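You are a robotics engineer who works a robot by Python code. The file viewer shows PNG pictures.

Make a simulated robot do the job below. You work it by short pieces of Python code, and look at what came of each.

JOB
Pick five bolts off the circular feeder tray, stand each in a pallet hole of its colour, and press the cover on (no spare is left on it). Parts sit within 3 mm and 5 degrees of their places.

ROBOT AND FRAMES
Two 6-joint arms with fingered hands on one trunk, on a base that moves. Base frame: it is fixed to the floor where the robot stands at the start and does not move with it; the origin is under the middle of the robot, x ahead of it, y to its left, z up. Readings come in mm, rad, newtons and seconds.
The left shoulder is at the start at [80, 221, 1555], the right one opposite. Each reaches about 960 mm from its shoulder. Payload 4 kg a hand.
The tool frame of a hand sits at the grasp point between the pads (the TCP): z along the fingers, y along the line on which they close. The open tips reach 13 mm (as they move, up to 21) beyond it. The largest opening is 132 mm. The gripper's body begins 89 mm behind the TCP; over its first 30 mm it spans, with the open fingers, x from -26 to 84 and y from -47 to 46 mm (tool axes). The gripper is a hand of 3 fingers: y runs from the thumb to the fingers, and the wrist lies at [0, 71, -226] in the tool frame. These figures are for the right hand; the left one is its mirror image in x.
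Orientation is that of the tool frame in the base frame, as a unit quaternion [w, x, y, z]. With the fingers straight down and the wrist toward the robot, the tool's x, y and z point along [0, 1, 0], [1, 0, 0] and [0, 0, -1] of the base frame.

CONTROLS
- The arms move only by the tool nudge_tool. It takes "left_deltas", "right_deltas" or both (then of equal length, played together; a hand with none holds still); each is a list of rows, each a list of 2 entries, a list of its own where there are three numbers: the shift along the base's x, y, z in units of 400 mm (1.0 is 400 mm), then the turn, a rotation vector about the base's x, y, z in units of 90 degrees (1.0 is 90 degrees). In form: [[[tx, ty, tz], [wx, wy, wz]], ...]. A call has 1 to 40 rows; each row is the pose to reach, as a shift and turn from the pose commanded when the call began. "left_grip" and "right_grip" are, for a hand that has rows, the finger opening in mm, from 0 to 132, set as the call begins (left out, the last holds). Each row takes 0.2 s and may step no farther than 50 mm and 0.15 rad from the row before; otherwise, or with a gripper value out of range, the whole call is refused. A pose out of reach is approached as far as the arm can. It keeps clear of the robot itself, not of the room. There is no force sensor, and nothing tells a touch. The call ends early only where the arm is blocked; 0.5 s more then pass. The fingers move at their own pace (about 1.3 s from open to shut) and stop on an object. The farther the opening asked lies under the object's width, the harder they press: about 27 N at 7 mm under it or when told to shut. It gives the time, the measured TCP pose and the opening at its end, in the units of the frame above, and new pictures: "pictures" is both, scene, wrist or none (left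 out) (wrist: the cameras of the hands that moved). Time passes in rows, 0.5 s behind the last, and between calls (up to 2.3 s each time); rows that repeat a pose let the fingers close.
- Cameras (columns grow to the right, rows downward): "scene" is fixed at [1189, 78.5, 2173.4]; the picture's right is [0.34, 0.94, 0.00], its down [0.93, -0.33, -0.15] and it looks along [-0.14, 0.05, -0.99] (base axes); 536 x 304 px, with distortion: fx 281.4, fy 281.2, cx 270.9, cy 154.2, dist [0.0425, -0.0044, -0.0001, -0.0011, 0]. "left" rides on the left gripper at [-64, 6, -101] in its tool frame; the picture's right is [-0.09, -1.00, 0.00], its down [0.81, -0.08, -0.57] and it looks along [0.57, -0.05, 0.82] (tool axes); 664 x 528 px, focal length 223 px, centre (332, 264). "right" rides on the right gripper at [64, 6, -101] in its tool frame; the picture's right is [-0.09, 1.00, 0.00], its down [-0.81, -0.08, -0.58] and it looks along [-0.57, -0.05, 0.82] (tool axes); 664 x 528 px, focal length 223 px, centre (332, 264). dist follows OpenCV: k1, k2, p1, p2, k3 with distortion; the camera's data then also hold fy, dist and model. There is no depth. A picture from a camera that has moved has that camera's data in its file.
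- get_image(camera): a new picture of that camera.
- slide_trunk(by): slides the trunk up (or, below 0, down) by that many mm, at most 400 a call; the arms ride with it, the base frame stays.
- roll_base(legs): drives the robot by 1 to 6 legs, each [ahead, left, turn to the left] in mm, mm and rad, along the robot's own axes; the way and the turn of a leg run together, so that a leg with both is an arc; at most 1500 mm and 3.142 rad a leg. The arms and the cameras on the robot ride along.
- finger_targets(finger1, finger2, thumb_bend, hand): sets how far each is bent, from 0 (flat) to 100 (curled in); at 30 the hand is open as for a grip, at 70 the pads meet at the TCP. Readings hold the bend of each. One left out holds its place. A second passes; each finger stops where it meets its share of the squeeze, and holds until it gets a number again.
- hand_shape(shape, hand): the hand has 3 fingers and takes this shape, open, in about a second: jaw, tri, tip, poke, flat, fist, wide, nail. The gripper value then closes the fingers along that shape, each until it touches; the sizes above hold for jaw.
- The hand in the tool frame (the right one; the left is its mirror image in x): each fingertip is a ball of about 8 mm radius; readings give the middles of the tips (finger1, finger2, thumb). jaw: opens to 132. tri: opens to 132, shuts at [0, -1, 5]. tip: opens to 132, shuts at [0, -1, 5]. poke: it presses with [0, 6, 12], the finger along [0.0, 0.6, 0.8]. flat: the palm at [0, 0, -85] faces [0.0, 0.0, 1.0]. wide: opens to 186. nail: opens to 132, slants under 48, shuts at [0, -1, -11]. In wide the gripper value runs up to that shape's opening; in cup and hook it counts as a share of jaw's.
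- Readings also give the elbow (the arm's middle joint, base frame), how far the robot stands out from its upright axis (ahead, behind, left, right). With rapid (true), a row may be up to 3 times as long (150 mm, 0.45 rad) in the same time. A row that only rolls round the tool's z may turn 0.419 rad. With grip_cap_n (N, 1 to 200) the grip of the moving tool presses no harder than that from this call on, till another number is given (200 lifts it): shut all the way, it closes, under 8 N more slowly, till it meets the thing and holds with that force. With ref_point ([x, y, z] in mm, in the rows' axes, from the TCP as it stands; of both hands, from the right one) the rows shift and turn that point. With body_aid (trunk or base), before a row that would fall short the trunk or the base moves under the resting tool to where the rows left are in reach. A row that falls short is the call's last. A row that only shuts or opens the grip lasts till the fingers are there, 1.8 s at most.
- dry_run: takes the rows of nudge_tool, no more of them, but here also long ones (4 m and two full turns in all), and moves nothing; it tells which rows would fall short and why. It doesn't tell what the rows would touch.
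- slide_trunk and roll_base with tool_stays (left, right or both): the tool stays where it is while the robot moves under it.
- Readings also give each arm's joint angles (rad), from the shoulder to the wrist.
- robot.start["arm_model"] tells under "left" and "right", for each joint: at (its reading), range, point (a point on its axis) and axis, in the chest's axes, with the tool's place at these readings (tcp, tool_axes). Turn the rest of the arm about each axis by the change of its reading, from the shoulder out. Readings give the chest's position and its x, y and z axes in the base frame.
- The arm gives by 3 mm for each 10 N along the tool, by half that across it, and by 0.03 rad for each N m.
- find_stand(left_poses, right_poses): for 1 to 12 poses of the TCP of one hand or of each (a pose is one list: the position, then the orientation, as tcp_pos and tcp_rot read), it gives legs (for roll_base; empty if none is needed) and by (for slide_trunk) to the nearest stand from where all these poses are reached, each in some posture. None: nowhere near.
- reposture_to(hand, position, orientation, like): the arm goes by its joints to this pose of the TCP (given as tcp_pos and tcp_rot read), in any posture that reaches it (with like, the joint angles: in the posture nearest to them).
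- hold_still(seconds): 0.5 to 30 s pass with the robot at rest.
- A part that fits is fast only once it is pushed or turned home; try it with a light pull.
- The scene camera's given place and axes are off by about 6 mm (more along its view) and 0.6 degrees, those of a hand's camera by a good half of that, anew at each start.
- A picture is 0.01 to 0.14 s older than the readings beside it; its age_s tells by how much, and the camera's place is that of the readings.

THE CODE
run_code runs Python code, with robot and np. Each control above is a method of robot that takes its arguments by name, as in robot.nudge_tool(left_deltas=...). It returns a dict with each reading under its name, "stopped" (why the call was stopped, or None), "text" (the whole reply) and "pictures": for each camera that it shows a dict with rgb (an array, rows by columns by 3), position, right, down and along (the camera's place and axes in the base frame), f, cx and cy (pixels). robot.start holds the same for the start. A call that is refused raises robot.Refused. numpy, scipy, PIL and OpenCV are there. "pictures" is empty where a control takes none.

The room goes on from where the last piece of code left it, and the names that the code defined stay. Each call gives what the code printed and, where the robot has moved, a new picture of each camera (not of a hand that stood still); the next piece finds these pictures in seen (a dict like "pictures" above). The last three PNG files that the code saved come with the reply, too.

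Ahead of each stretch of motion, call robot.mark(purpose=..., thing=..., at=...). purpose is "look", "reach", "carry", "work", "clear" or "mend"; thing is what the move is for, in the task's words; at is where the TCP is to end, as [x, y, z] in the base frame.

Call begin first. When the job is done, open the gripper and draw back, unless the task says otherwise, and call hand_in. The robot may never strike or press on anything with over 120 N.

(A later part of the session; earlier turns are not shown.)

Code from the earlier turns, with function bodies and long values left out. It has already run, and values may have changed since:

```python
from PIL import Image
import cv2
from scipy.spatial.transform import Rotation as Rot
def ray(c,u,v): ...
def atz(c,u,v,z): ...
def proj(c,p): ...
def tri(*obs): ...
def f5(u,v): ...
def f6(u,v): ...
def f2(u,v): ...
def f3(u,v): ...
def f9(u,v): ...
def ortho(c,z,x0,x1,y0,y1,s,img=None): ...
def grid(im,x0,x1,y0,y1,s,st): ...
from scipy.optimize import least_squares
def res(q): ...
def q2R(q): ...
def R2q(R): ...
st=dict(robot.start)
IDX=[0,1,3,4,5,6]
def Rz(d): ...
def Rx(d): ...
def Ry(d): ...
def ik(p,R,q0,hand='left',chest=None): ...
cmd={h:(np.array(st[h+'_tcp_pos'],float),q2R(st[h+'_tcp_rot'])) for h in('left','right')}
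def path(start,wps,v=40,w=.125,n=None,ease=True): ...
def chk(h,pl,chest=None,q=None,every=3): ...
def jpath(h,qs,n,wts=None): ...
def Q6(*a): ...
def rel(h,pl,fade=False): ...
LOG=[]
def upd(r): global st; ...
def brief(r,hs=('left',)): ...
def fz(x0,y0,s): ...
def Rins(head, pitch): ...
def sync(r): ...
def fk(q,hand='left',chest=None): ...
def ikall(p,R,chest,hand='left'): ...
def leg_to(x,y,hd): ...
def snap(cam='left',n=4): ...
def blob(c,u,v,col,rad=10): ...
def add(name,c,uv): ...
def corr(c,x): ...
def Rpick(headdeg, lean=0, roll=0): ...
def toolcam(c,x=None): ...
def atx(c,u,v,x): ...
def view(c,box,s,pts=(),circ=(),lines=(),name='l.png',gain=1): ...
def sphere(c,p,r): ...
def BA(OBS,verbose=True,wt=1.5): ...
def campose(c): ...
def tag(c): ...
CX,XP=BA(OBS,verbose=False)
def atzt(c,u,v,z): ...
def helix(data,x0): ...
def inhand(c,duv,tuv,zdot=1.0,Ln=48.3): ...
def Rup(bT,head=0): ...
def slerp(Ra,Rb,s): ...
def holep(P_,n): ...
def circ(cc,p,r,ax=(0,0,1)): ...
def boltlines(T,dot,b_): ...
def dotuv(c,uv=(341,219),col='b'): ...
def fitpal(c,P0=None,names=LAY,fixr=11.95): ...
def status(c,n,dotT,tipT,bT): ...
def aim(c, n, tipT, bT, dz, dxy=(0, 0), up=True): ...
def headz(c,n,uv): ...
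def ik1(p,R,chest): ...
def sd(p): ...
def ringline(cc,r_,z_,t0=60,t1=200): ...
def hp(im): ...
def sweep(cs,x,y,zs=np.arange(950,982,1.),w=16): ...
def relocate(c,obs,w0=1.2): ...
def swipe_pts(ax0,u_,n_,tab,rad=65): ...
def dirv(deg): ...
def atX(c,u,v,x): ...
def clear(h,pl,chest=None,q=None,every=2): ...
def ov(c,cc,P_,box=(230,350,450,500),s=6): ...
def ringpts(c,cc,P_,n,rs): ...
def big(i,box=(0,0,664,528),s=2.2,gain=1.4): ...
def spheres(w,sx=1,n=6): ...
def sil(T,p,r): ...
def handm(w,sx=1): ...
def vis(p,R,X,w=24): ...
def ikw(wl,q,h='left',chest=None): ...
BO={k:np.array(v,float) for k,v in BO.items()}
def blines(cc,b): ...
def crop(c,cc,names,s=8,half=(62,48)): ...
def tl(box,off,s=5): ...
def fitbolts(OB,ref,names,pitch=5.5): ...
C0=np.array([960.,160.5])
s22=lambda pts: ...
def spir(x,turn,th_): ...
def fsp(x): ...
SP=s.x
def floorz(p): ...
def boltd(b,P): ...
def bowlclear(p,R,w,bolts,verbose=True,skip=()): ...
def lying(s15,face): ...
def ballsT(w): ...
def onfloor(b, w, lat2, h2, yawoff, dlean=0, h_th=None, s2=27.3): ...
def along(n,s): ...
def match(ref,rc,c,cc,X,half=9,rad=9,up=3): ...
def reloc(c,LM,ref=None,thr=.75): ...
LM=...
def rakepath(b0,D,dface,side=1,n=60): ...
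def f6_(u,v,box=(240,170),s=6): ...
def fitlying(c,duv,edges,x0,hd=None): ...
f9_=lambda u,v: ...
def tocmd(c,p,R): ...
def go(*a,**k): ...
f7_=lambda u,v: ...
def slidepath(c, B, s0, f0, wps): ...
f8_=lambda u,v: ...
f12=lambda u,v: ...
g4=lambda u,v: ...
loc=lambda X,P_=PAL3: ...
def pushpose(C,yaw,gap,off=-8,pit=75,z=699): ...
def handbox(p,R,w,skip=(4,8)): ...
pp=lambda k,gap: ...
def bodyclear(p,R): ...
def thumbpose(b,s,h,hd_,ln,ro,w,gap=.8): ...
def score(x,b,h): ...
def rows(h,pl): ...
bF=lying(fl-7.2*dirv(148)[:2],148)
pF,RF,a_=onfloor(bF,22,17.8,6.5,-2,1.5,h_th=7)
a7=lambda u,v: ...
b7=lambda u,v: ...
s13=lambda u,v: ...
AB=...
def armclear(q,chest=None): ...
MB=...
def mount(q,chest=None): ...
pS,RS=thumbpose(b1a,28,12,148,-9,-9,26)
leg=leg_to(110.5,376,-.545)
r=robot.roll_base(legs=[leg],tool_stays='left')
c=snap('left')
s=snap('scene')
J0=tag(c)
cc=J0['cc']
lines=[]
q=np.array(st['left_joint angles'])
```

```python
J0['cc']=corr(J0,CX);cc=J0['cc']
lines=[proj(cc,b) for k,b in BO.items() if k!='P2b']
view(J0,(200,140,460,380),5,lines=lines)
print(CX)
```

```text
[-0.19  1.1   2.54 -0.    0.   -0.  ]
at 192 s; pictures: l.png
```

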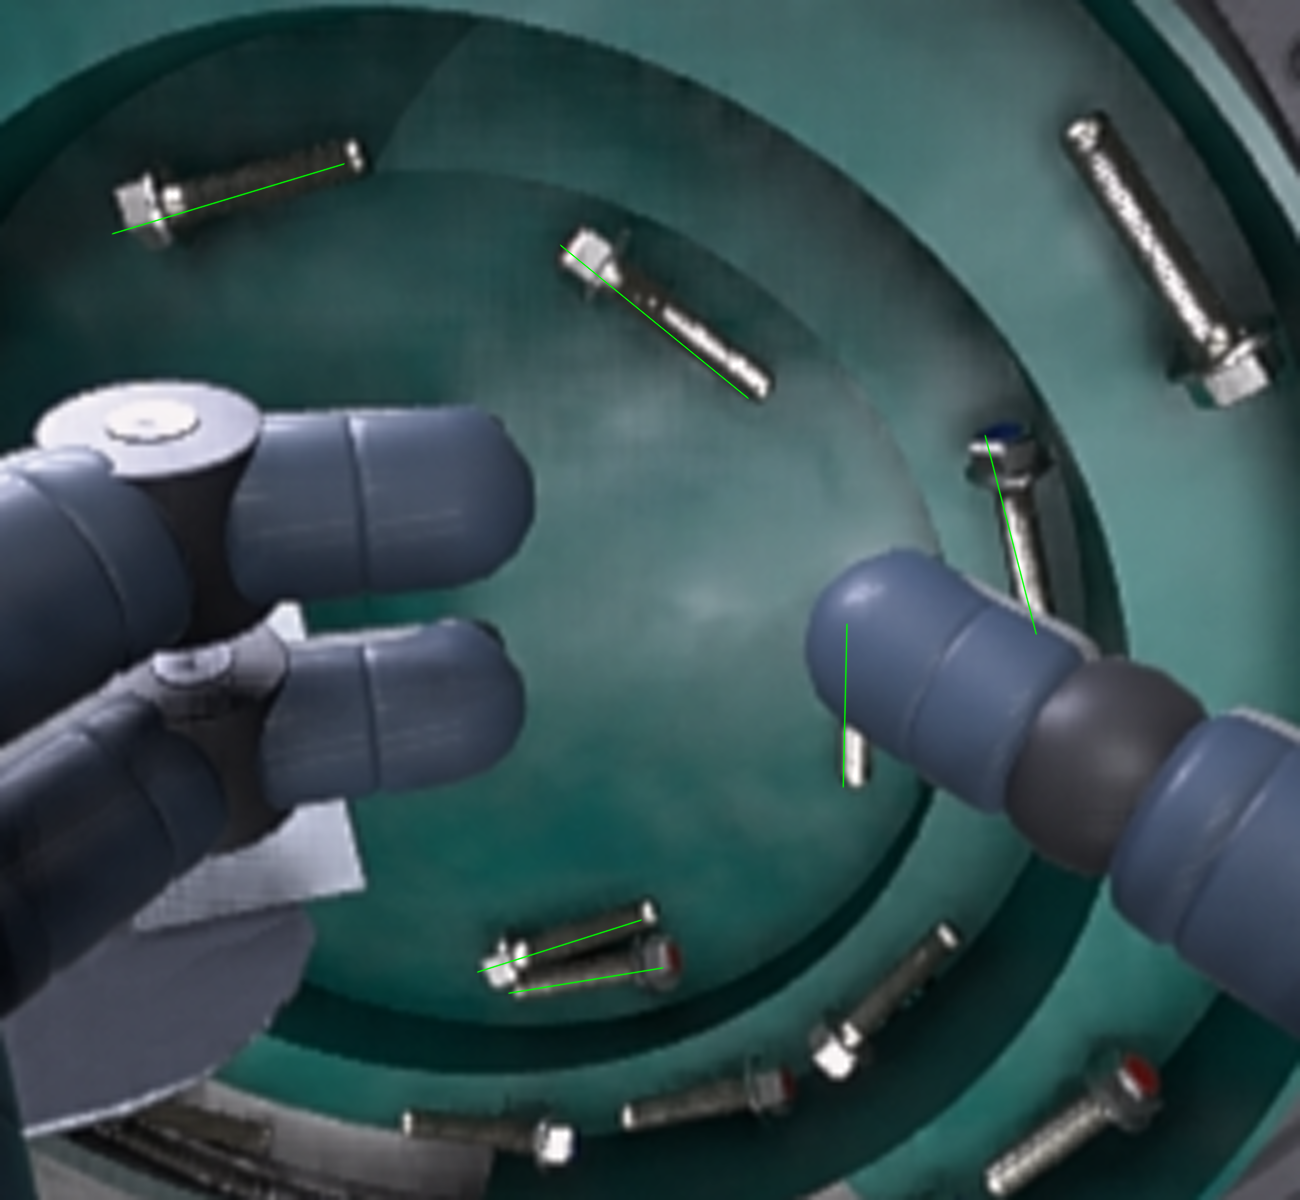

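```python
q=np.array(st['left_joint angles']);p0,Rn=cmd['left']
oth={k:v for k,v in BO.items() if k!='P2b'}
for dz in (0,-40,-80,-90,-100):
    ch=[116.3,372.4,1449.8+dz,np.degrees(-0.544)]
    print(dz,mount(q,ch),armclear(q,ch),bodyclear(p0+[0,0,dz],Rn)); bowlclear(p0+[0,0,dz],Rn,26,oth)
print('S');bowlclear(pS,RS,26,oth);print(bodyclear(pS,RS))
print('F');bowlclear(pF,RF,20,{**oth,'P1a':bF});print(bodyclear(pF,RF))
for t in (100,120,140,160,180):
    print(t,[ (np.linalg.norm(spir(SP,k,np.array([t]))[0,:2]-C0).round(1),spir(SP,k,np.array([t]))[0,2].round(1)) for k in (0,1)])
for r_ in (0,20,40,60,80,100,110,120,130): print(r_,floorz(np.r_[C0+r_*dirv(140)[:2],0]).round(1),end='; ')
```

```text
0 [26, 21, 18, 23] [23, 209, 193, 195] 127.9006986223724
   [ 891.2  240.6 1080.9] 
-40 [26, 21, 20, 23] [23, 176, 158, 156] 94.34386383608089
   [ 891.2  240.6 1040.9] 
-80 [26, 25, 39, 23] [23, 145, 123, 118] 61.251653986050016
   [ 891.2  240.6 1000.9] 
-90 [27, 28, 45, 23] [23, 138, 115, 109] 52.0503390685384
   [891.2 240.6 990.9] trk1 6.7(th0.8)
-100 [29, 32, 53, 25] [24, 131, 107, 100] 43.146324024018774
   [891.2 240.6 980.9] trk1 -0.1(th1.2)
S
   [870.9 221.8 961.7] floor 3.5(th0.0) trk0 0.8(th0.0) trk1 2.7(th2.0) P1a 0.8(th0.0)
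23.70720521148276
F
   [884.3 215.1 955.5] floor -1.5(f20.0) trk0 0.6(f10.0) P1a 0.1(f10.0)
9.67164635609752
100 [(np.float64(113.6), np.float64(964.6)), (np.float64(140.9), np.float64(1004.3))]
120 [(np.float64(112.3), np.float64(962.3)), (np.float64(139.6), np.float64(1002.0))]
140 [(np.float64(111.0), np.float64(960.0)), (np.float64(138.4), np.float64(999.7))]
160 [(np.float64(109.8), np.float64(957.7)), (np.float64(137.2), np.float64(997.4))]
180 [(np.float64(108.6), np.float64(955.4)), (np.float64(135.9), np.float64(995.1))]
0 [969.5]; 20 [967.6]; 40 [965.6]; 60 [963.6]; 80 [961.2]; 100 [959.1]; 110 [958.]; 120 [957.]; 130 [957.]; def floorz(p): 
    r_=np.linalg.norm(np.atleast_2d(p)[:,:2]-C0,axis=1);return np.interp(r_,[0,55,88,120],[969.5,964.2,960.3,957])

at 192 s; pictures: none, as the robot has not moved
```

```python
robot.mark(purpose='reach',thing='red bolt on the feeder tray',at=[871,222,962])
z0=st['chest position'][2]
r=robot.slide_trunk(by=-90);upd(r);LOG.append(r);brief(r,['left'])
dz=st['chest position'][2]-z0;print(dz,r['stopped'])
for h in('left','right'): cmd[h]=(cmd[h][0]+[0,0,dz],cmd[h][1])
J1=tag(snap('left'));J1['cc']=corr(J1,CX);cc=J1['cc']
lines=[proj(cc,b) for k,b in oth.items()]
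view(J1,(180,110,480,380),4,lines=lines)
print(cmd['left'][0],J1['tcp'])
```

```text
t 194.0 stopped None chest [115.2, 374.2, 1358.8] [113.2, 374.6, -0.544]
left [890.4 241.1 993.6] err [ -0.8   0.5 -87.3] rot err deg [-0.12  0.03 -0.01] w 25.4 q [0.04, 1.073, 0.0, 0.637, -0.592, -1.887, -1.576] tips [[-11.8, 20.7, -11.5], [11.7, 21.6, -11.4], [0.3, -22.3, -10.5]]
-91.0 None
[891.2 240.6 989.9] [889.82 242.36 994.35]
at 194 s; pictures: scene, right, left, l.png
```

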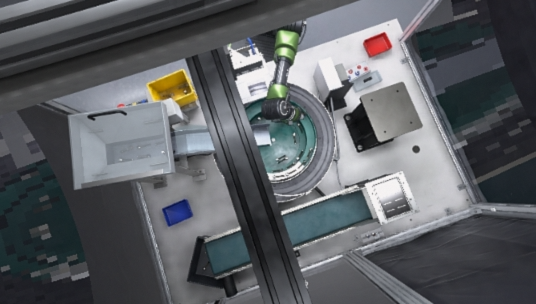

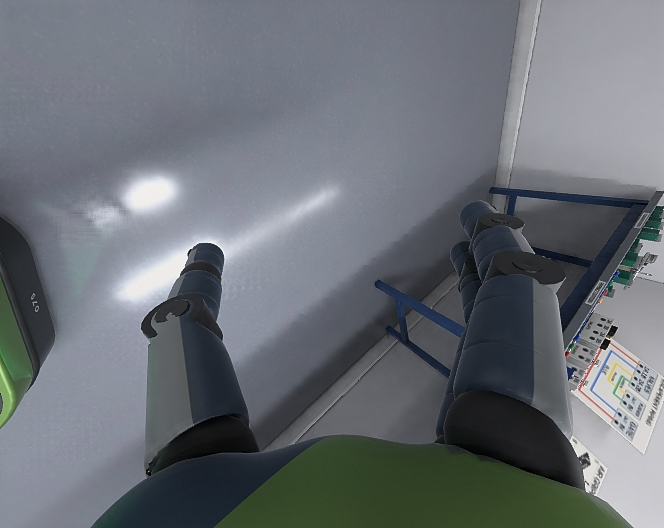

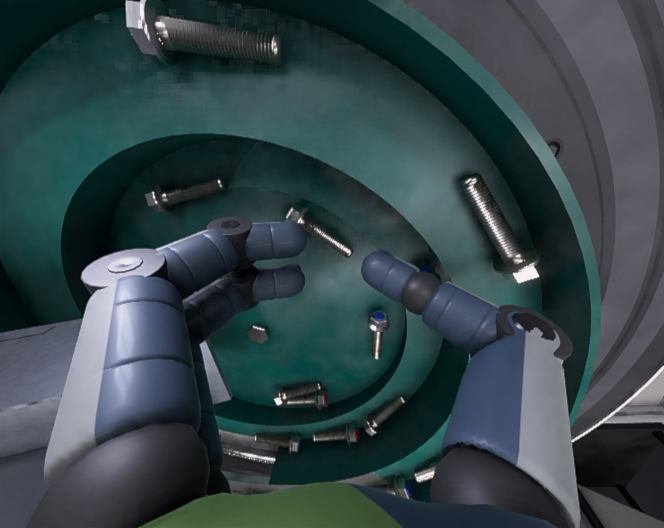

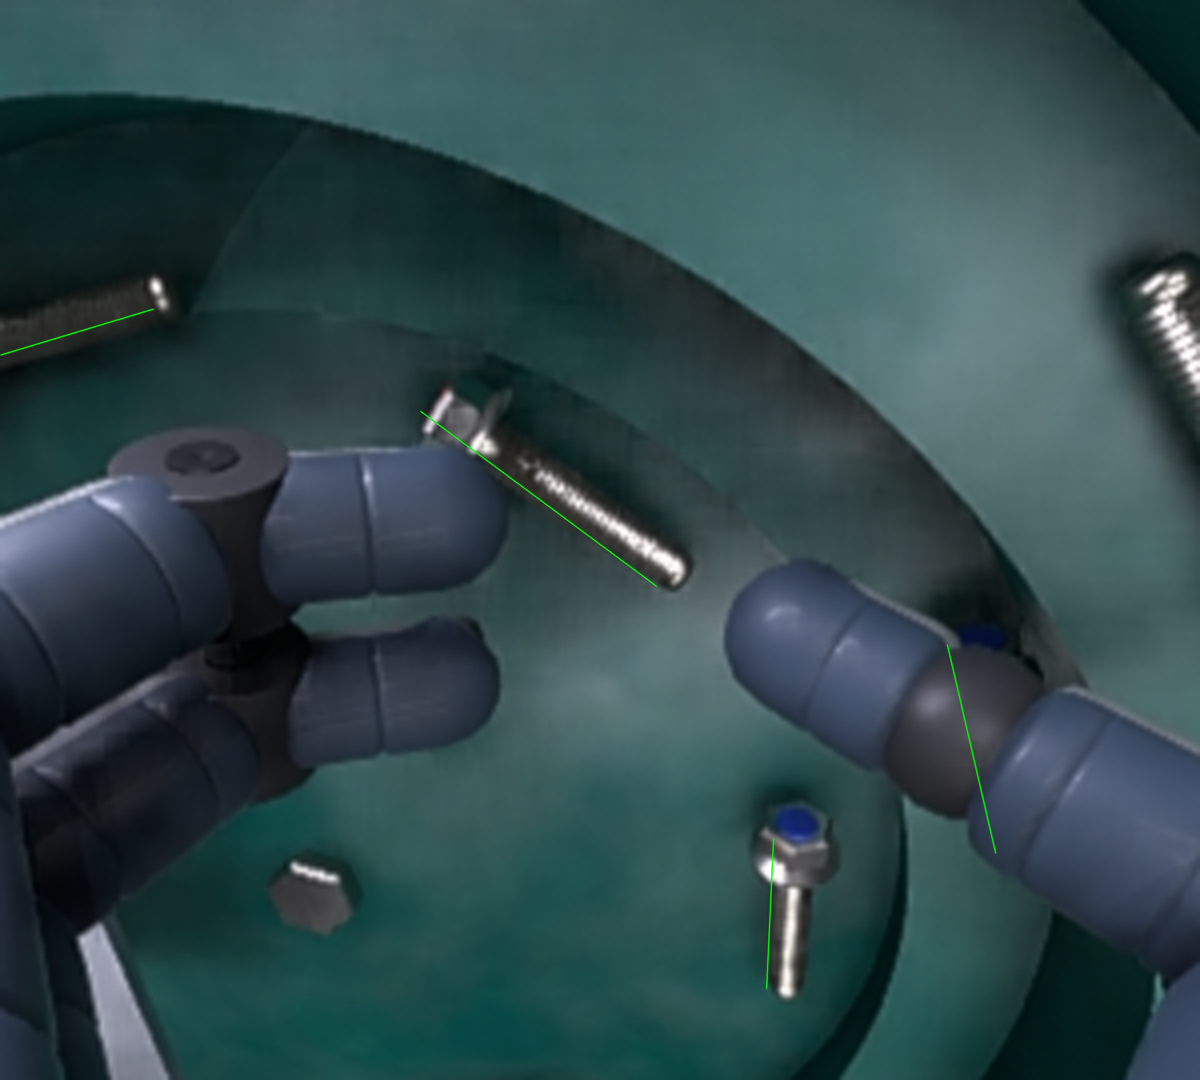

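```python
J1=tag(snap('left',6));print(J1['tcp'])
LM2=dict(LM);LM2['nut']=np.array([960,160.5,974.]);LM2['2a0']=BO['P2a'][0];LM2['2aT']=BO['P2a'][1]
try: print(reloc(J1,LM2,thr=.6))
except Exception as e: print(e)
cc=J1['cc']
lines=[proj(cc,b) for k,b in oth.items()]
a=view(J1,(135,165,255,225),10,lines=lines,name='a.png',gain=1.4)
b=view(J1,(270,190,390,270),10,lines=lines,name='b.png',gain=1.4)
c_=view(J1,(240,300,400,420),8,lines=lines,name='c.png',gain=1.4,pts=proj(cc,np.array([[960,160.5,974.]])))
```

```text
[889.82 242.36 994.35]
shift [-1.5 -2.3  2.2 -0.8  0.5  0.5] [('1aF', 0.6, 0.2), ('s1T', 0.83, 0.6), ('s1F', 0.67, 0.1)]
[888.32 239.95 996.51]
at 194 s; pictures: a.png, b.png, c.png
```

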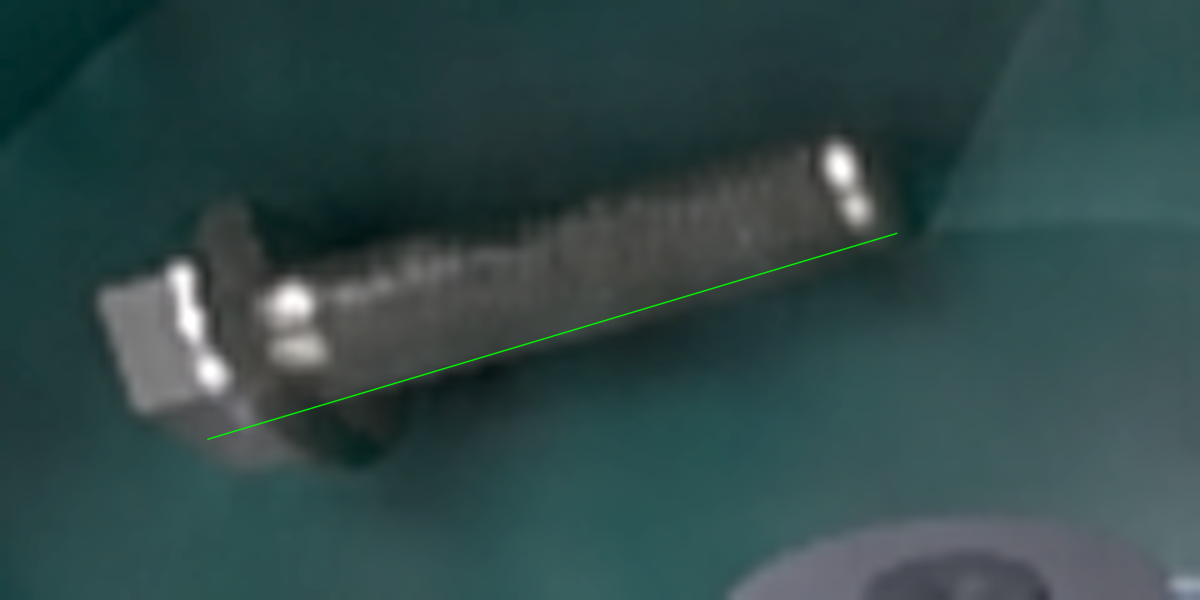

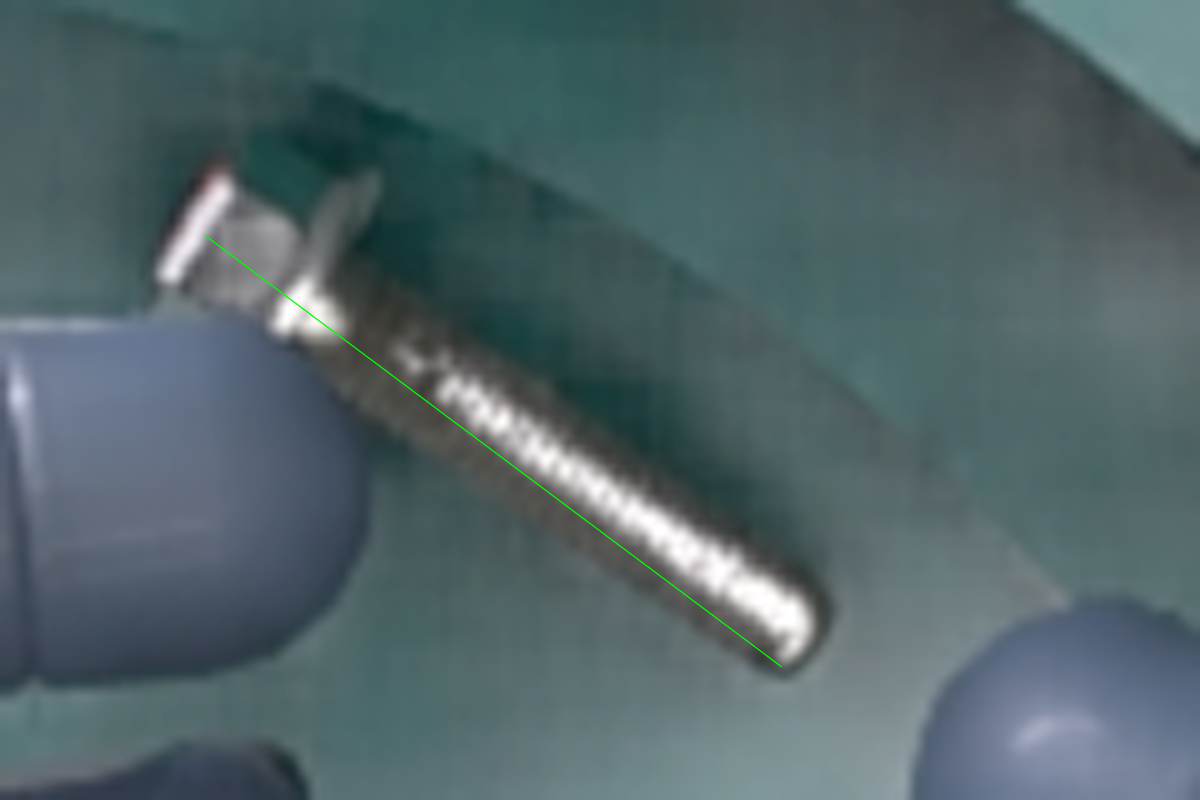

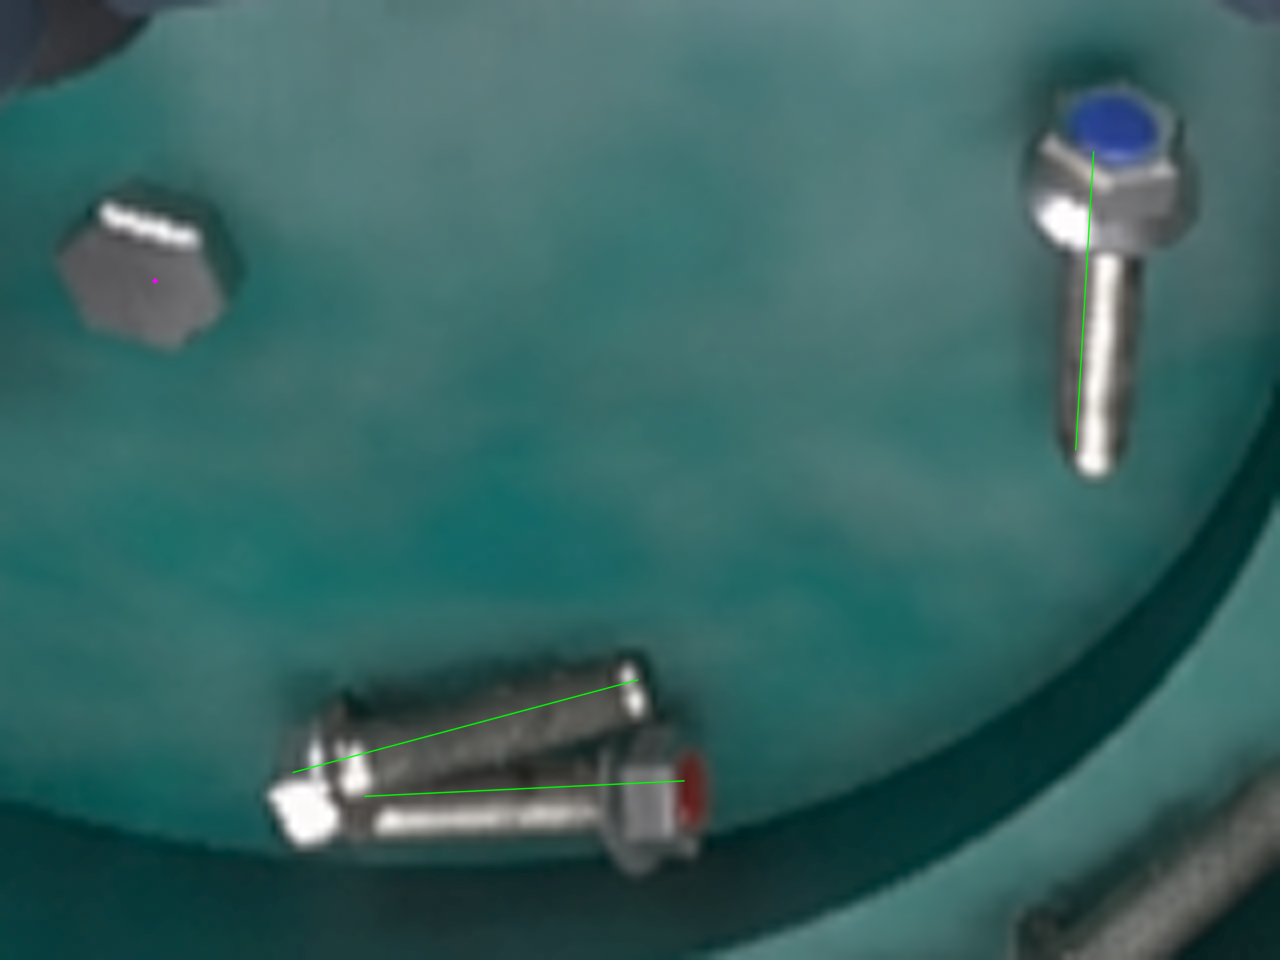

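```python
def reman(c,obs,sp=3,sr=4):
    cc=corr(c,CX)
    def cam(x):
        e=dict(cc);e['position']=cc['position']+x[:3];Rv=Rot.from_rotvec(x[3:]*.001).as_matrix()
        for k in('right','down','along'): e[k]=Rv@cc[k]
        return e,Rv
    s=least_squares(lambda x:np.r_[np.concatenate([(proj(cam(x)[0],np.array(X))[0]-uv)/sg for X,uv,sg in obs]),x[:3]/sp,x[3:]/sr],np.zeros(6),loss='soft_l1')
    e,Rv=cam(s.x)
    print('shift',s.x.round(1));print([ (proj(e,np.array(X))[0]-uv).round(1).tolist() for X,uv,sg in obs])
    c['cc']=e;c['Rw']=Rv@c['R'];c['pw']=e['position']+Rv@(c['tcp']-cc['position']);return c['pw']
A=lambda u,v:np.array(f6_(u,v,(135,165),10));B_=lambda u,v:np.array(f6_(u,v,(270,190),10));C_=lambda u,v:np.array(f6_(u,v,(240,300),8))
obs=[(BO['S1'][0],A(165,380),1.5),(BO['S1'][1],A(860,195),1.5),(BO['P1a'][0],B_(203,213),1),(BO['P1a'][1],B_(803,640),1),
 ([960,160.5,974],C_(143,278),1),(BO['P2a'][0],C_(1113,127),.6),(BO['P2a'][1],C_(1094,452),1),(BO['P3a'][0],C_(692,792),.6),(BO['P3b'][1],C_(637,688),1)]
print(reman(J1,obs),J1['tcp'],cmd['left'][0])
# the same with the previous hover picture, for a second view
D_=lambda u,v:np.array(f6_(u,v,(200,140),5))
obs0=[(BO['S1'][0],D_(122,213),1.5),(BO['S1'][1],D_(360,157),1),(BO['P1a'][0],D_(575,240),1),(BO['P1a'][1],D_(767,390),1),(BO['P2a'][1],D_(855,775),1),(BO['P3a'][0],D_(673,958),.6),(BO['P3b'][1],D_(651,912),1)]
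print(reman(J0,obs0),J0['tcp'])
for nm,a,b in(('1a0',B_(203,213),D_(575,240)),('1aT',B_(803,640),D_(767,390))):
    print(nm,tri([(J1['cc'],a),(J0['cc'],b)]) if True else 0)
```

```text
shift [ 1.8 -4.2 -0.9  0.5  0.7 -0.9]
[[-0.3, 1.9], [1.3, -1.1], [-0.0, -2.1], [-0.6, -0.0], [0.7, 0.2], [-0.1, 2.2], [-0.3, -0.1], [-0.1, -0.3], [0.8, -0.2]]
[891.49 238.16 993.39] [889.82 242.36 994.35] [891.2 240.6 989.9]
shift [ 0.4 -2.8  1.6 -0.7 -1.4  0.4]
[[1.2, 2.4], [-0.1, -0.4], [0.1, -0.8], [-1.1, -0.1], [-0.2, 0.7], [0.1, 0.2], [0.2, -0.2]]
[ 891.11  237.95 1082.91] [ 890.55  240.84 1081.24]
Traceback (most recent call last):
  File "code166", line 20, in <module>
    print(nm,tri([(J1['cc'],a),(J0['cc'],b)]) if True else 0)
             ~~~^^^^^^^^^^^^^^^^^^^^^^^^^^^^^
  File "code3", line 22, in tri
    for c,u,v in obs:
        ^^^^^
ValueError: not enough values to unpack (expected 3, got 2)
at 194 s; pictures: none, as the robot has not moved
```

```python
b1a=BO['P1a'];u=(b1a[1]-b1a[0])/48.3;fl=b1a[0]+7.4*u;f0=np.degrees(np.arctan2(-u[1],-u[0]))%360;print(fl,f0)
def piv(f,fl=fl): return lying(fl[:2]-7.2*dirv(f)[:2],f)
print(piv(f0),b1a)
oth2={k:v for k,v in oth.items() if k!='P1a'}
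q=np.array(st['left_joint angles'])
for s0 in (28,32,36):
  for h0 in (11,12):
    p,R=thumbpose(b1a,s0,h0,148,-9,-9,26);print(s0,h0,end=' ');bowlclear(p,R,26,oth)
print()
SW=[]
for f,s,h,hd_,ln,ro in [(208,29,11.5,148,-9,-9),(196,31,11,148,-8,-9),(184,32,10.5,147,-7,-8),(172,32,10,146,-5,-7),(160,32,10,145,-3,-6),(150,32,10,144,-2,-5),(143,32,10,143,-1,-4)]:
    b=piv(f);p,R=thumbpose(b,s,h,hd_,ln,ro,26,gap=0);SW.append((p,R))
    qq,e=ik(p,R,q);t=p+R@ballsT(26)[2];a=b[0]+s*(b[1]-b[0])/48.3
    print(f,t.round(1),'contact',np.degrees(np.arccos((t[2]-a[2])/12.5)).round(),min(mount(qq)),round(bodyclear(p,R)),round(e,1),end='');bowlclear(p,R,26,{**oth2,'P1a':b})
for f in (135,143,150):
    b=piv(f);p,R,att=onfloor(b,20,16.8,6.5,-1,1,7,27.5);qq,e=ik(p,R,q);print(f,att,qq[IDX].round(2),mount(qq),round(bodyclear(p,R)),end='');bowlclear(p,R,20,{**oth2,'P1a':b})
```

```text
[876.15 218.69 967.3 ] 218.0016972952582
[[870.03 213.91 967.9 ]
 [907.91 243.51 963.26]] [[870.4 214.2 968. ]
 [907.9 243.5 963.4]]
28 11    [870.7 222.  960.7] floor 2.6(th0.0) trk0 -0.2(th0.0) trk1 2.3(th2.0) P1a 0.8(th0.0)
28 12    [870.9 221.8 961.7] floor 3.5(th0.0) trk0 0.8(th0.0) trk1 2.7(th2.0) P1a 0.8(th0.0)
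32 11    [873.9 224.3 960.8] floor 2.6(th0.0) trk0 -0.4(th0.0) trk1 1.3(th2.0) P1a 0.7(f20.0)
32 12    [874.1 224.1 961.8] floor 3.5(th0.0) trk0 0.7(th0.0) trk1 1.8(th2.0) P1a 0.8(th0.0)
36 11    [877.1 226.7 960.8] floor 2.6(th0.0) trk0 -0.5(th0.0) trk1 0.3(th2.0) P1a -0.4(f20.0)
36 12    [877.3 226.3 961.8] floor 3.5(th0.0) trk0 0.5(th0.0) trk1 0.8(th2.0) P1a 0.3(f20.0)

208 [889.3 238.9 970. ] contact 69.0 13 21 0.0   [875.8 219.7 961.7] floor 3.0(th0.0) trk0 2.3(th0.0) trk1 6.4(th2.0) P1a -0.0(th0.0)
196 [895.2 236.4 970.1] contact 70.0 13 19 0.0   [881.7 217.1 961.7] floor 2.5(th0.0) trk0 6.3(th0.0) P1a -0.0(th0.0)
184 [899.4 232.2 970.2] contact 72.0 8 16 0.0   [885.8 213.2 961.4] floor 2.0(th0.0) P1a -0.0(th0.0)
172 [901.8 227.2 970.2] contact 74.0 5 12 0.0   [888.1 208.4 961.1] floor 1.5(th0.0) chute 7.9(f22.5) P1a -0.0(th0.0)
160 [903.  221.6 970.8] contact 73.0 2 9 0.0   [889.4 203.1 961.2] floor 1.5(th0.0) chute 7.6(f22.5) P1a -0.0(th0.0)
150 [903.  216.9 971.2] contact 72.0 -1 8 0.0   [889.3 198.6 961.2] floor 1.5(th0.0) chute 7.2(f22.7) P1a -0.0(th0.0)
143 [902.6 213.5 971.5] contact 71.0 -3 9 0.0   [888.8 195.5 961. ] floor 1.5(th0.0) chute 8.5(f22.8) S1 8.5(f10.7) P1a -0.0(th0.0)
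135 (np.float64(134.0), np.float64(3.1), np.float64(-1.4)) [-0.03  0.81  1.03 -0.64 -1.6  -1.88] [20, 30, 59, 10] 9   [882.9 213.2 955.3] floor -1.5(f20.0) trk0 -1.0(f10.0) trk1 -0.0(f11.8) S1 7.9(f21.0) P1a 0.6(f10.0)
143 (np.float64(142.0), np.float64(3.5), np.float64(-2.3)) [-0.03  0.84  0.97 -0.65 -1.66 -1.75] [20, 30, 60, 11] 8   [883.5 214.  955.3] floor -1.5(th0.0) trk0 -0.4(f10.0) trk1 5.4(f11.8) P1a 0.6(f10.0)
150 (np.float64(149.0), np.float64(3.7), np.float64(-3.1)) [-0.02  0.86  0.93 -0.65 -1.71 -1.65] [20, 30, 60, 11] 9   [884.  214.8 955.3] floor -1.5(f20.0) trk0 0.5(f10.0) trk1 8.9(th2.0) S1 8.3(f11.0) P1a 0.6(f10.0)
at 194 s; pictures: none, as the robot has not moved
```

```python
SW=[]
for f,s,h,hd_,ln,ro in [(208,29,11.5,148,-8,-9),(196,30,11,148,-6,-9),(184,30,10.5,148,-4,-9),(172,29,10.3,148,-2,-9),(160,28,10.3,148,0,-8),(152,27,10.3,148,1,-7),(146,26,10.3,148,2,-7)]:
    b=piv(f);p,R=thumbpose(b,s,h,hd_,ln,ro,26,gap=0);SW.append((p,R))
    qq,e=ik(p,R,q);t=p+R@ballsT(26)[2];a=b[0]+s*(b[1]-b[0])/48.3
    print(f,t.round(1),'contact',np.degrees(np.arccos((t[2]-a[2])/12.5)).round(),min(mount(qq)),round(bodyclear(p,R)),round(e,1),end='');bowlclear(p,R,26,{**oth2,'P1a':b})
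pH=pS+[1.0,-0.8,11]
pl=path((J1['pw'],J1['Rw']),[(pS+[3,0,22],RS),(pH,RS)],v=12,w=.07)
for p,R in pl:
    qq,e=ik(p,R,q);print(min(mount(qq)),qq[IDX].round(2),end='');bowlclear(p,R,26,oth)
```

```text
208 [889.3 238.9 970. ] contact 69.0 15 22 0.0   [875.9 219.6 961.6] floor 3.0(th0.0) trk0 2.3(th0.0) trk1 5.9(th2.0) P1a -0.0(th0.0)
196 [894.2 236.2 970. ] contact 71.0 16 21 0.0   [881.  216.7 961.7] floor 2.5(th0.0) trk0 5.9(th0.0) P1a -0.0(th0.0)
184 [897.4 232.2 970.1] contact 73.0 15 20 0.0   [884.5 212.5 961.7] floor 2.0(th0.0) P1a -0.0(th0.0)
172 [898.8 227.6 970.3] contact 74.0 14 19 0.0   [886.1 207.9 961.9] floor 1.8(th0.0) P1a -0.0(th0.0)
160 [899.2 223.  970.7] contact 73.0 10 16 0.0   [886.9 203.2 961.9] floor 1.8(th0.0) P1a -0.0(th0.0)
152 [898.7 220.2 970.9] contact 73.0 7 15 0.0   [886.6 200.5 961.7] floor 1.8(th0.0) P1a -0.0(th0.0)
146 [897.9 218.4 971. ] contact 73.0 6 14 0.0   [885.9 198.6 961.8] floor 1.8(th0.0) P1a -0.0(th0.0)
22 [ 0.04  1.13  0.52 -0.58 -1.83 -1.56]   [889.  235.6 993.3] 
18 [ 0.03  1.11  0.56 -0.58 -1.83 -1.6 ]   [884.6 231.  992.4] 
14 [ 0.02  1.09  0.59 -0.57 -1.83 -1.65]   [880.  226.5 990.3] 
11 [ 0.01  1.08  0.61 -0.57 -1.81 -1.7 ]   [876.3 223.3 987.2] 
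11 [ 0.01  1.06  0.63 -0.56 -1.79 -1.74]   [873.7 221.6 983.1] 
11 [ 0.01  1.06  0.62 -0.56 -1.78 -1.73]   [872.4 221.1 976.7] 
12 [ 0.01  1.05  0.61 -0.56 -1.78 -1.73]   [871.9 221.  972.7] trk1 8.6(th2.0) P1a 6.7(th0.0)
at 194 s; pictures: none, as the robot has not moved
```

```python
plc=[tocmd(J1,p,R) for p,R in pl]
d=robot.dry_run(left_deltas=rows('left',plc));print(d['text'][:300])
r=go(pl=plc,pictures=None)
J2=tag(snap('left',6));J2['cc']=corr(J2,CX);print(J2['tcp'])
cc=dict(J2['cc']);cc['position']=cc['position']+(J1['pw']-J1['tcp'])
lines=[proj(cc,b) for k,b in oth.items()]
view(J2,(150,170,450,430),4,lines=lines,gain=1.3)
```

```text
every row is in reach
left fingertips at the last pose, as now bent (base frame): [[853.0, 214.0, 987.0], [873.0, 202.0, 983.0], [885.0, 245.0, 978.0]]
t 196.4 stopped None chest [115.2, 374.0, 1358.8] [113.1, 374.6, -0.544]
left [871.8 224.4 971.4] err [0.2 1.  2.2] rot err deg [ 0.04  0.04 -0.08] w 25.4 q [0.01, 1.007, 0.0, 0.709, -0.564, -1.812, -1.752] tips [[-11.8, 20.7, -11.5], [11.7, 21.6, -11.4], [0.3, -22.3, -10.5]]
[871.61 222.63 971.57]
at 196 s; pictures: scene, left, l.png
```

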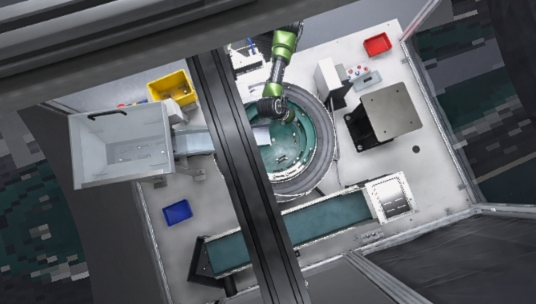

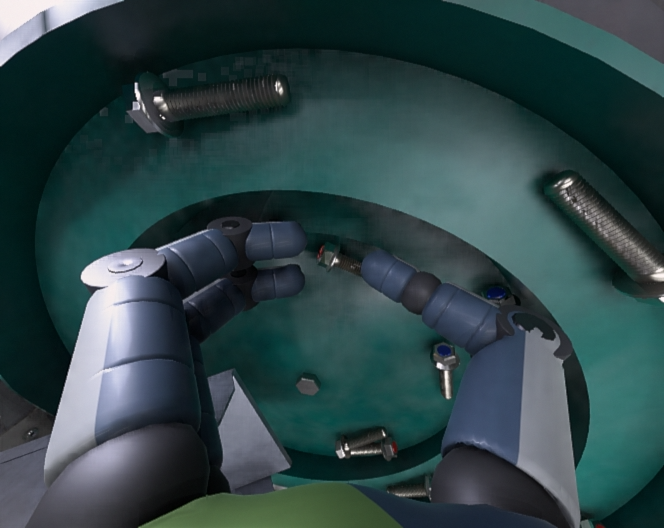

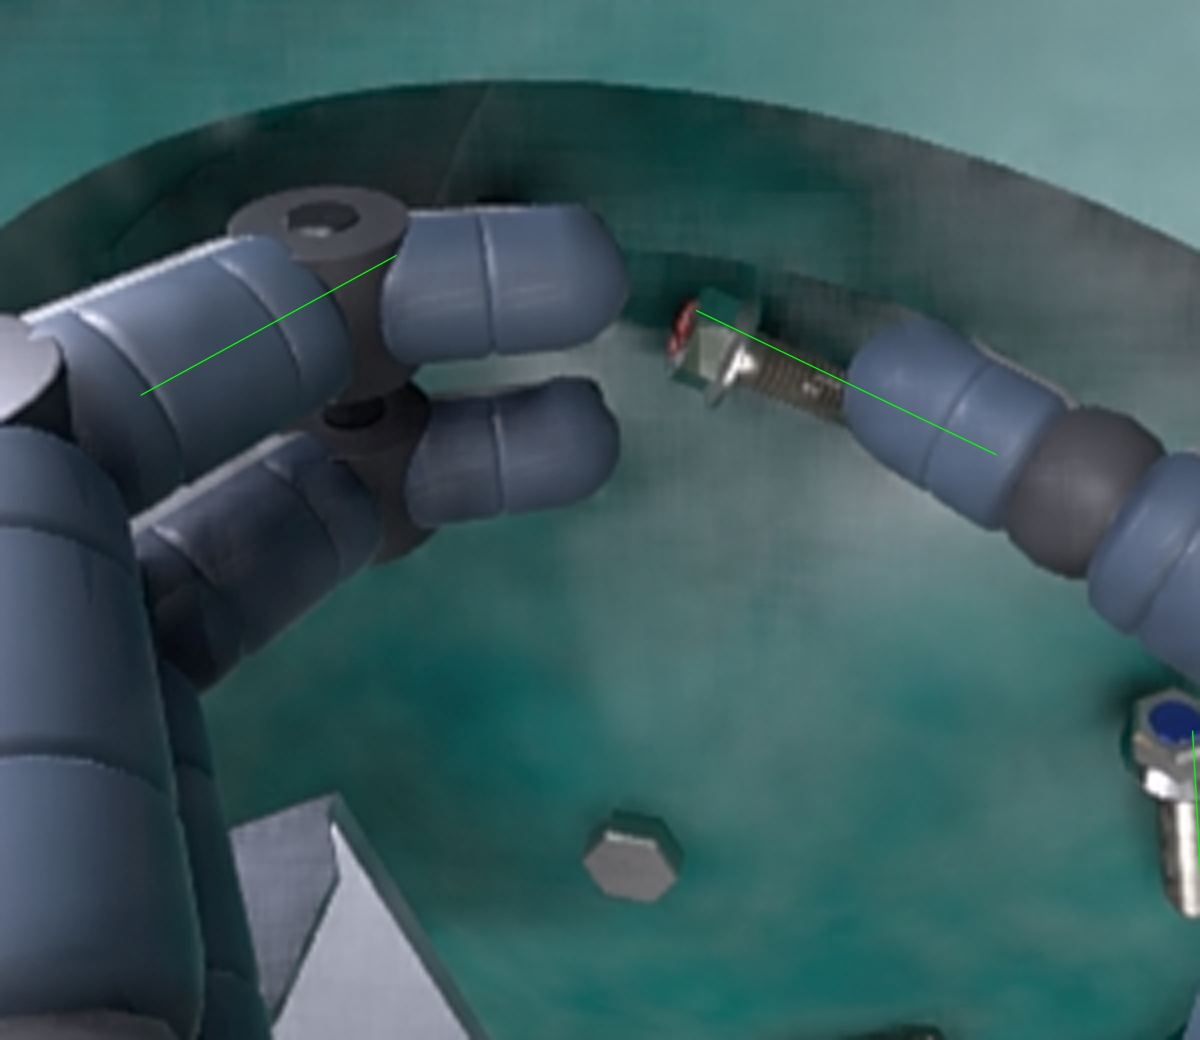

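```python
a=view(J2,(300,225,400,300),12,name='a.png',gain=1.4)
b=view(J2,(285,330,475,475),7,name='b.png',gain=1.3)
for uv,col in(((321,251),'r'),((443,350),'b'),((395,447),'r')):
    try: print(dotuv(J2,uv,col))
    except Exception as e: print(e)
```

```text
(np.float64(319.9893857271906), np.float64(251.71635049683832))
(np.float64(443.78490853658536), np.float64(350.3925304878049))
(np.float64(393.8076554368666), np.float64(447.3160777869078))
at 196 s; pictures: a.png, b.png
```

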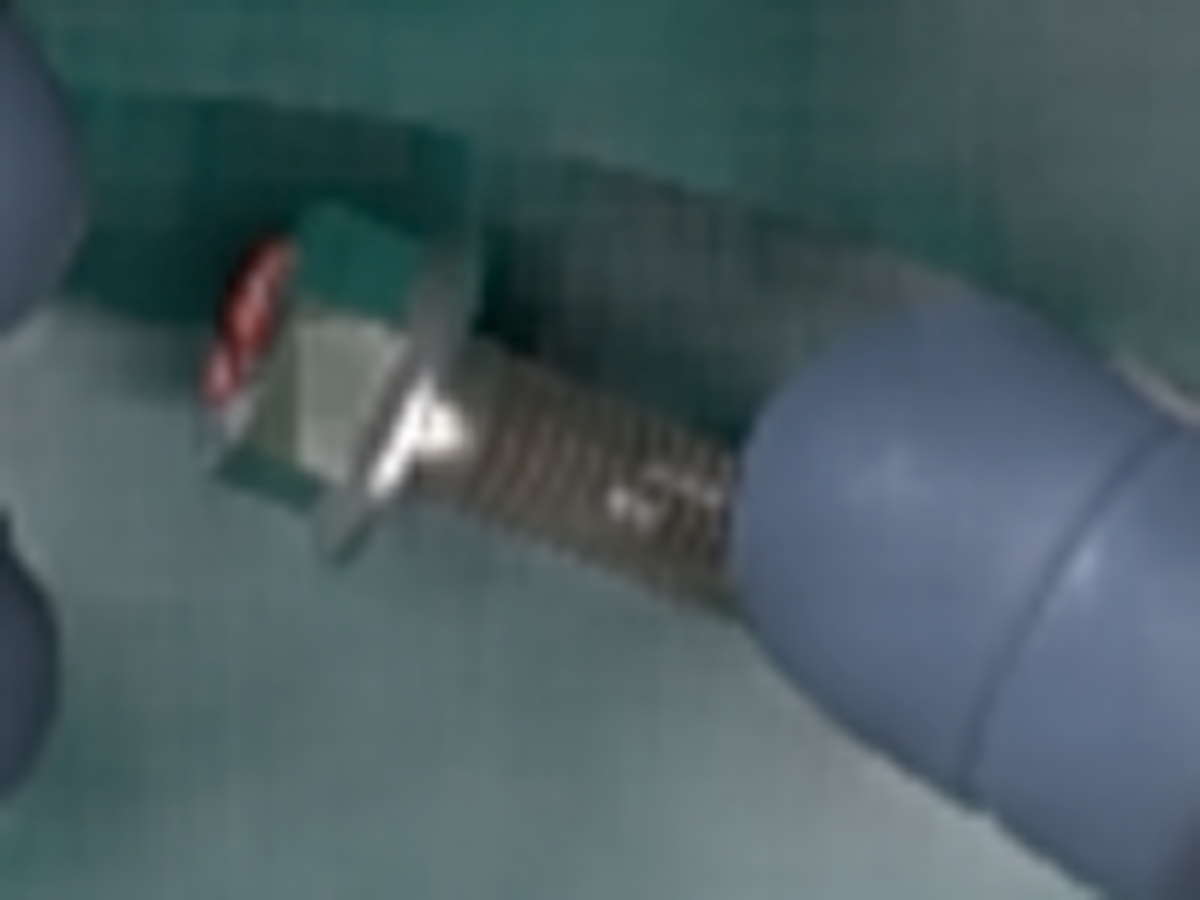

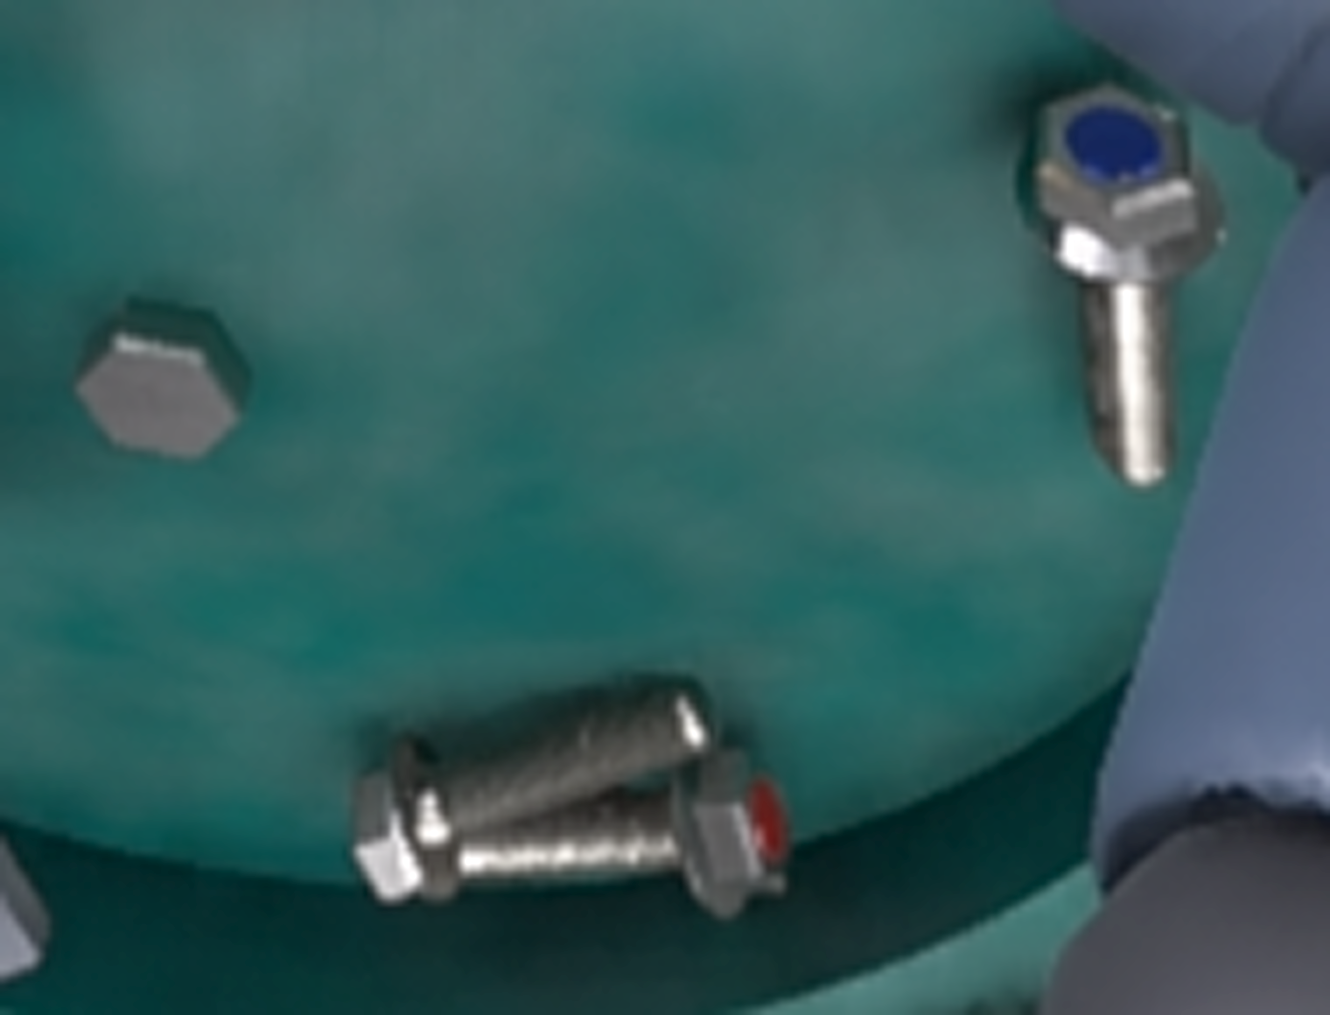

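```python
A=lambda u,v:np.array(f6_(u,v,(300,225),12));B_=lambda u,v:np.array(f6_(u,v,(285,330),7))
obs2=[(BO['P1a'][0],A(248,320),.6),([960,160.5,974],B_(160,396),1),(BO['P2a'][0],B_(1113,143),.6),(BO['P2a'][1],B_(1136,455),1.2),(BO['P3a'][0],B_(767,818),.6),(BO['P3b'][1],B_(692,718),1.2)]
print(reman(J2,obs2),J2['tcp'],cmd['left'][0],pH)
cc=J2['cc']
view(J2,(300,225,400,300),12,name='a.png',gain=1.4,lines=[proj(cc,BO['P1a'])]+[proj(cc,circ(BO['P1a'][0]+s*u,u,rr)) for s,rr in()] )
print(J2['pw']+J2['Rw']@ballsT(26)[2], J2['pw']+J2['Rw']@J2['tips'][2])
bowlclear(J2['pw'],J2['Rw'],25.5,oth)
```

```text
shift [ 0.3 -1.5 -0.1  1.6 -0.5 -2.7]
[[0.1, -0.5], [0.6, -0.2], [-0.3, 3.5], [-0.5, 0.2], [-0.0, -0.0], [1.1, -0.5]]
[871.87 221.26 971.41] [871.61 222.63 971.57] [871.63 223.4  969.25] [871.91 220.96 972.74]
[885.54 240.42 979.72] [885.68 240.53 978.17]
   [871.9 221.3 971.4] trk1 7.8(th2.0) P1a 5.8(th0.0)
at 196 s; pictures: a.png
```

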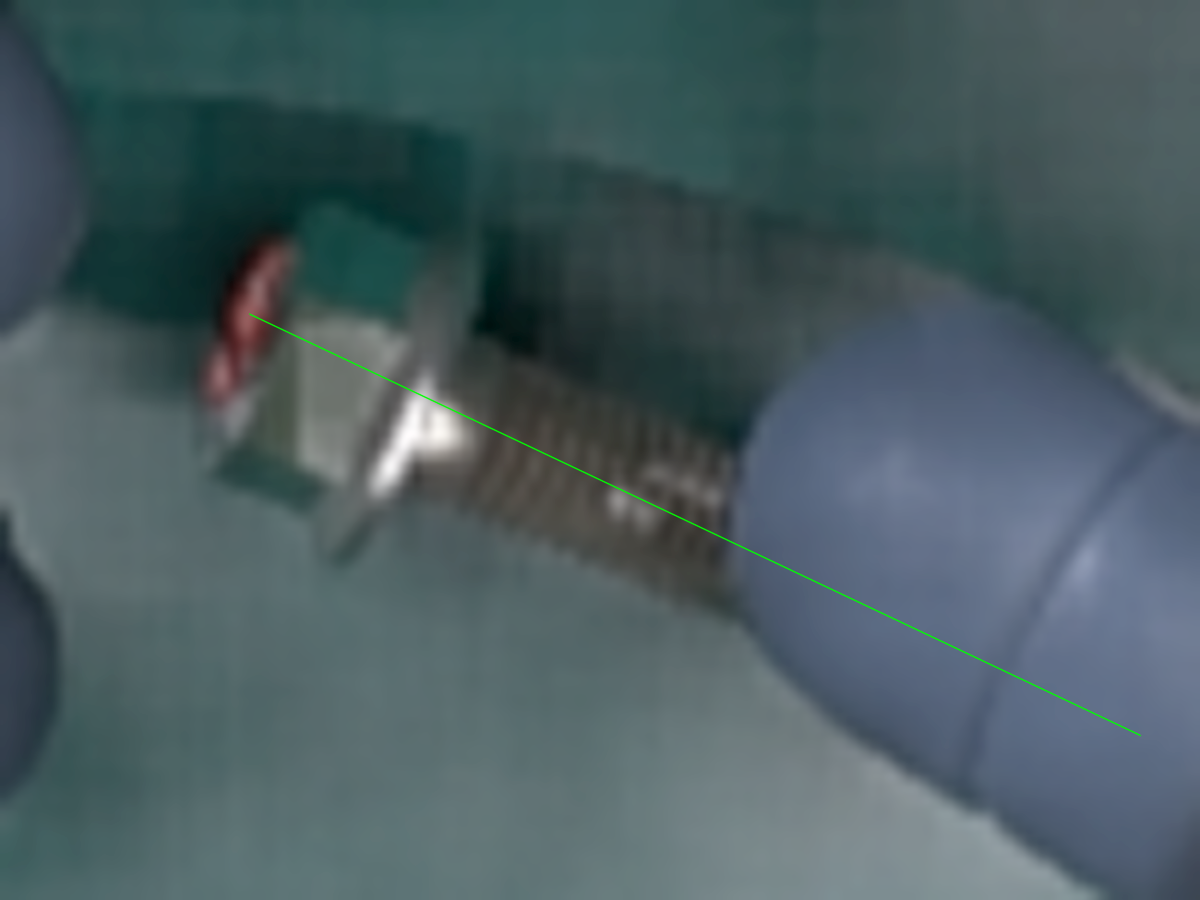

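```python
robot.mark(purpose='work',thing='red bolt on the feeder tray',at=[886,199,962])
pl=[(pS+[0.5,-0.1,6],RS),(pS+[0,0,2],RS),(pS,RS)]+path((pS,RS),SW,v=3.2,w=.05)
print(len(pl))
plc=[tocmd(J2,p,R) for p,R in pl]
d=robot.dry_run(left_deltas=rows('left',plc));print(d['text'][:100])
r=go(pl=plc,pictures=None)
J3=tag(snap('left',6));J3['cc']=corr(J3,CX);print(J3['tcp'])
cc=dict(J3['cc']);cc['position']=cc['position']+(J2['pw']-J2['tcp'])
lines=[proj(cc,b) for k,b in oth2.items()]+[proj(cc,piv(146))]
view(J3,(200,170,480,470),4,lines=lines,gain=1.3)
```

```text
15
every row is in reach
left fingertips at the last pose, as now bent (base frame): [[864.0, 193.0, 97
t 199.8 stopped None chest [115.1, 374.1, 1358.8] [113.1, 374.6, -0.544]
left [884.7 203.2 962.5] err [-0.9  2.5  2.9] rot err deg [0.18 0.33 0.1 ] w 25.3 q [-0.016, 0.902, 0.0, 0.89, -0.583, -1.731, -1.669] tips [[-11.8, 20.7, -11.5], [11.7, 21.6, -11.4], [0.2, -22.1, -11.8]]
[884.42 203.09 962.29]
at 200 s; pictures: scene, left, l.png
```

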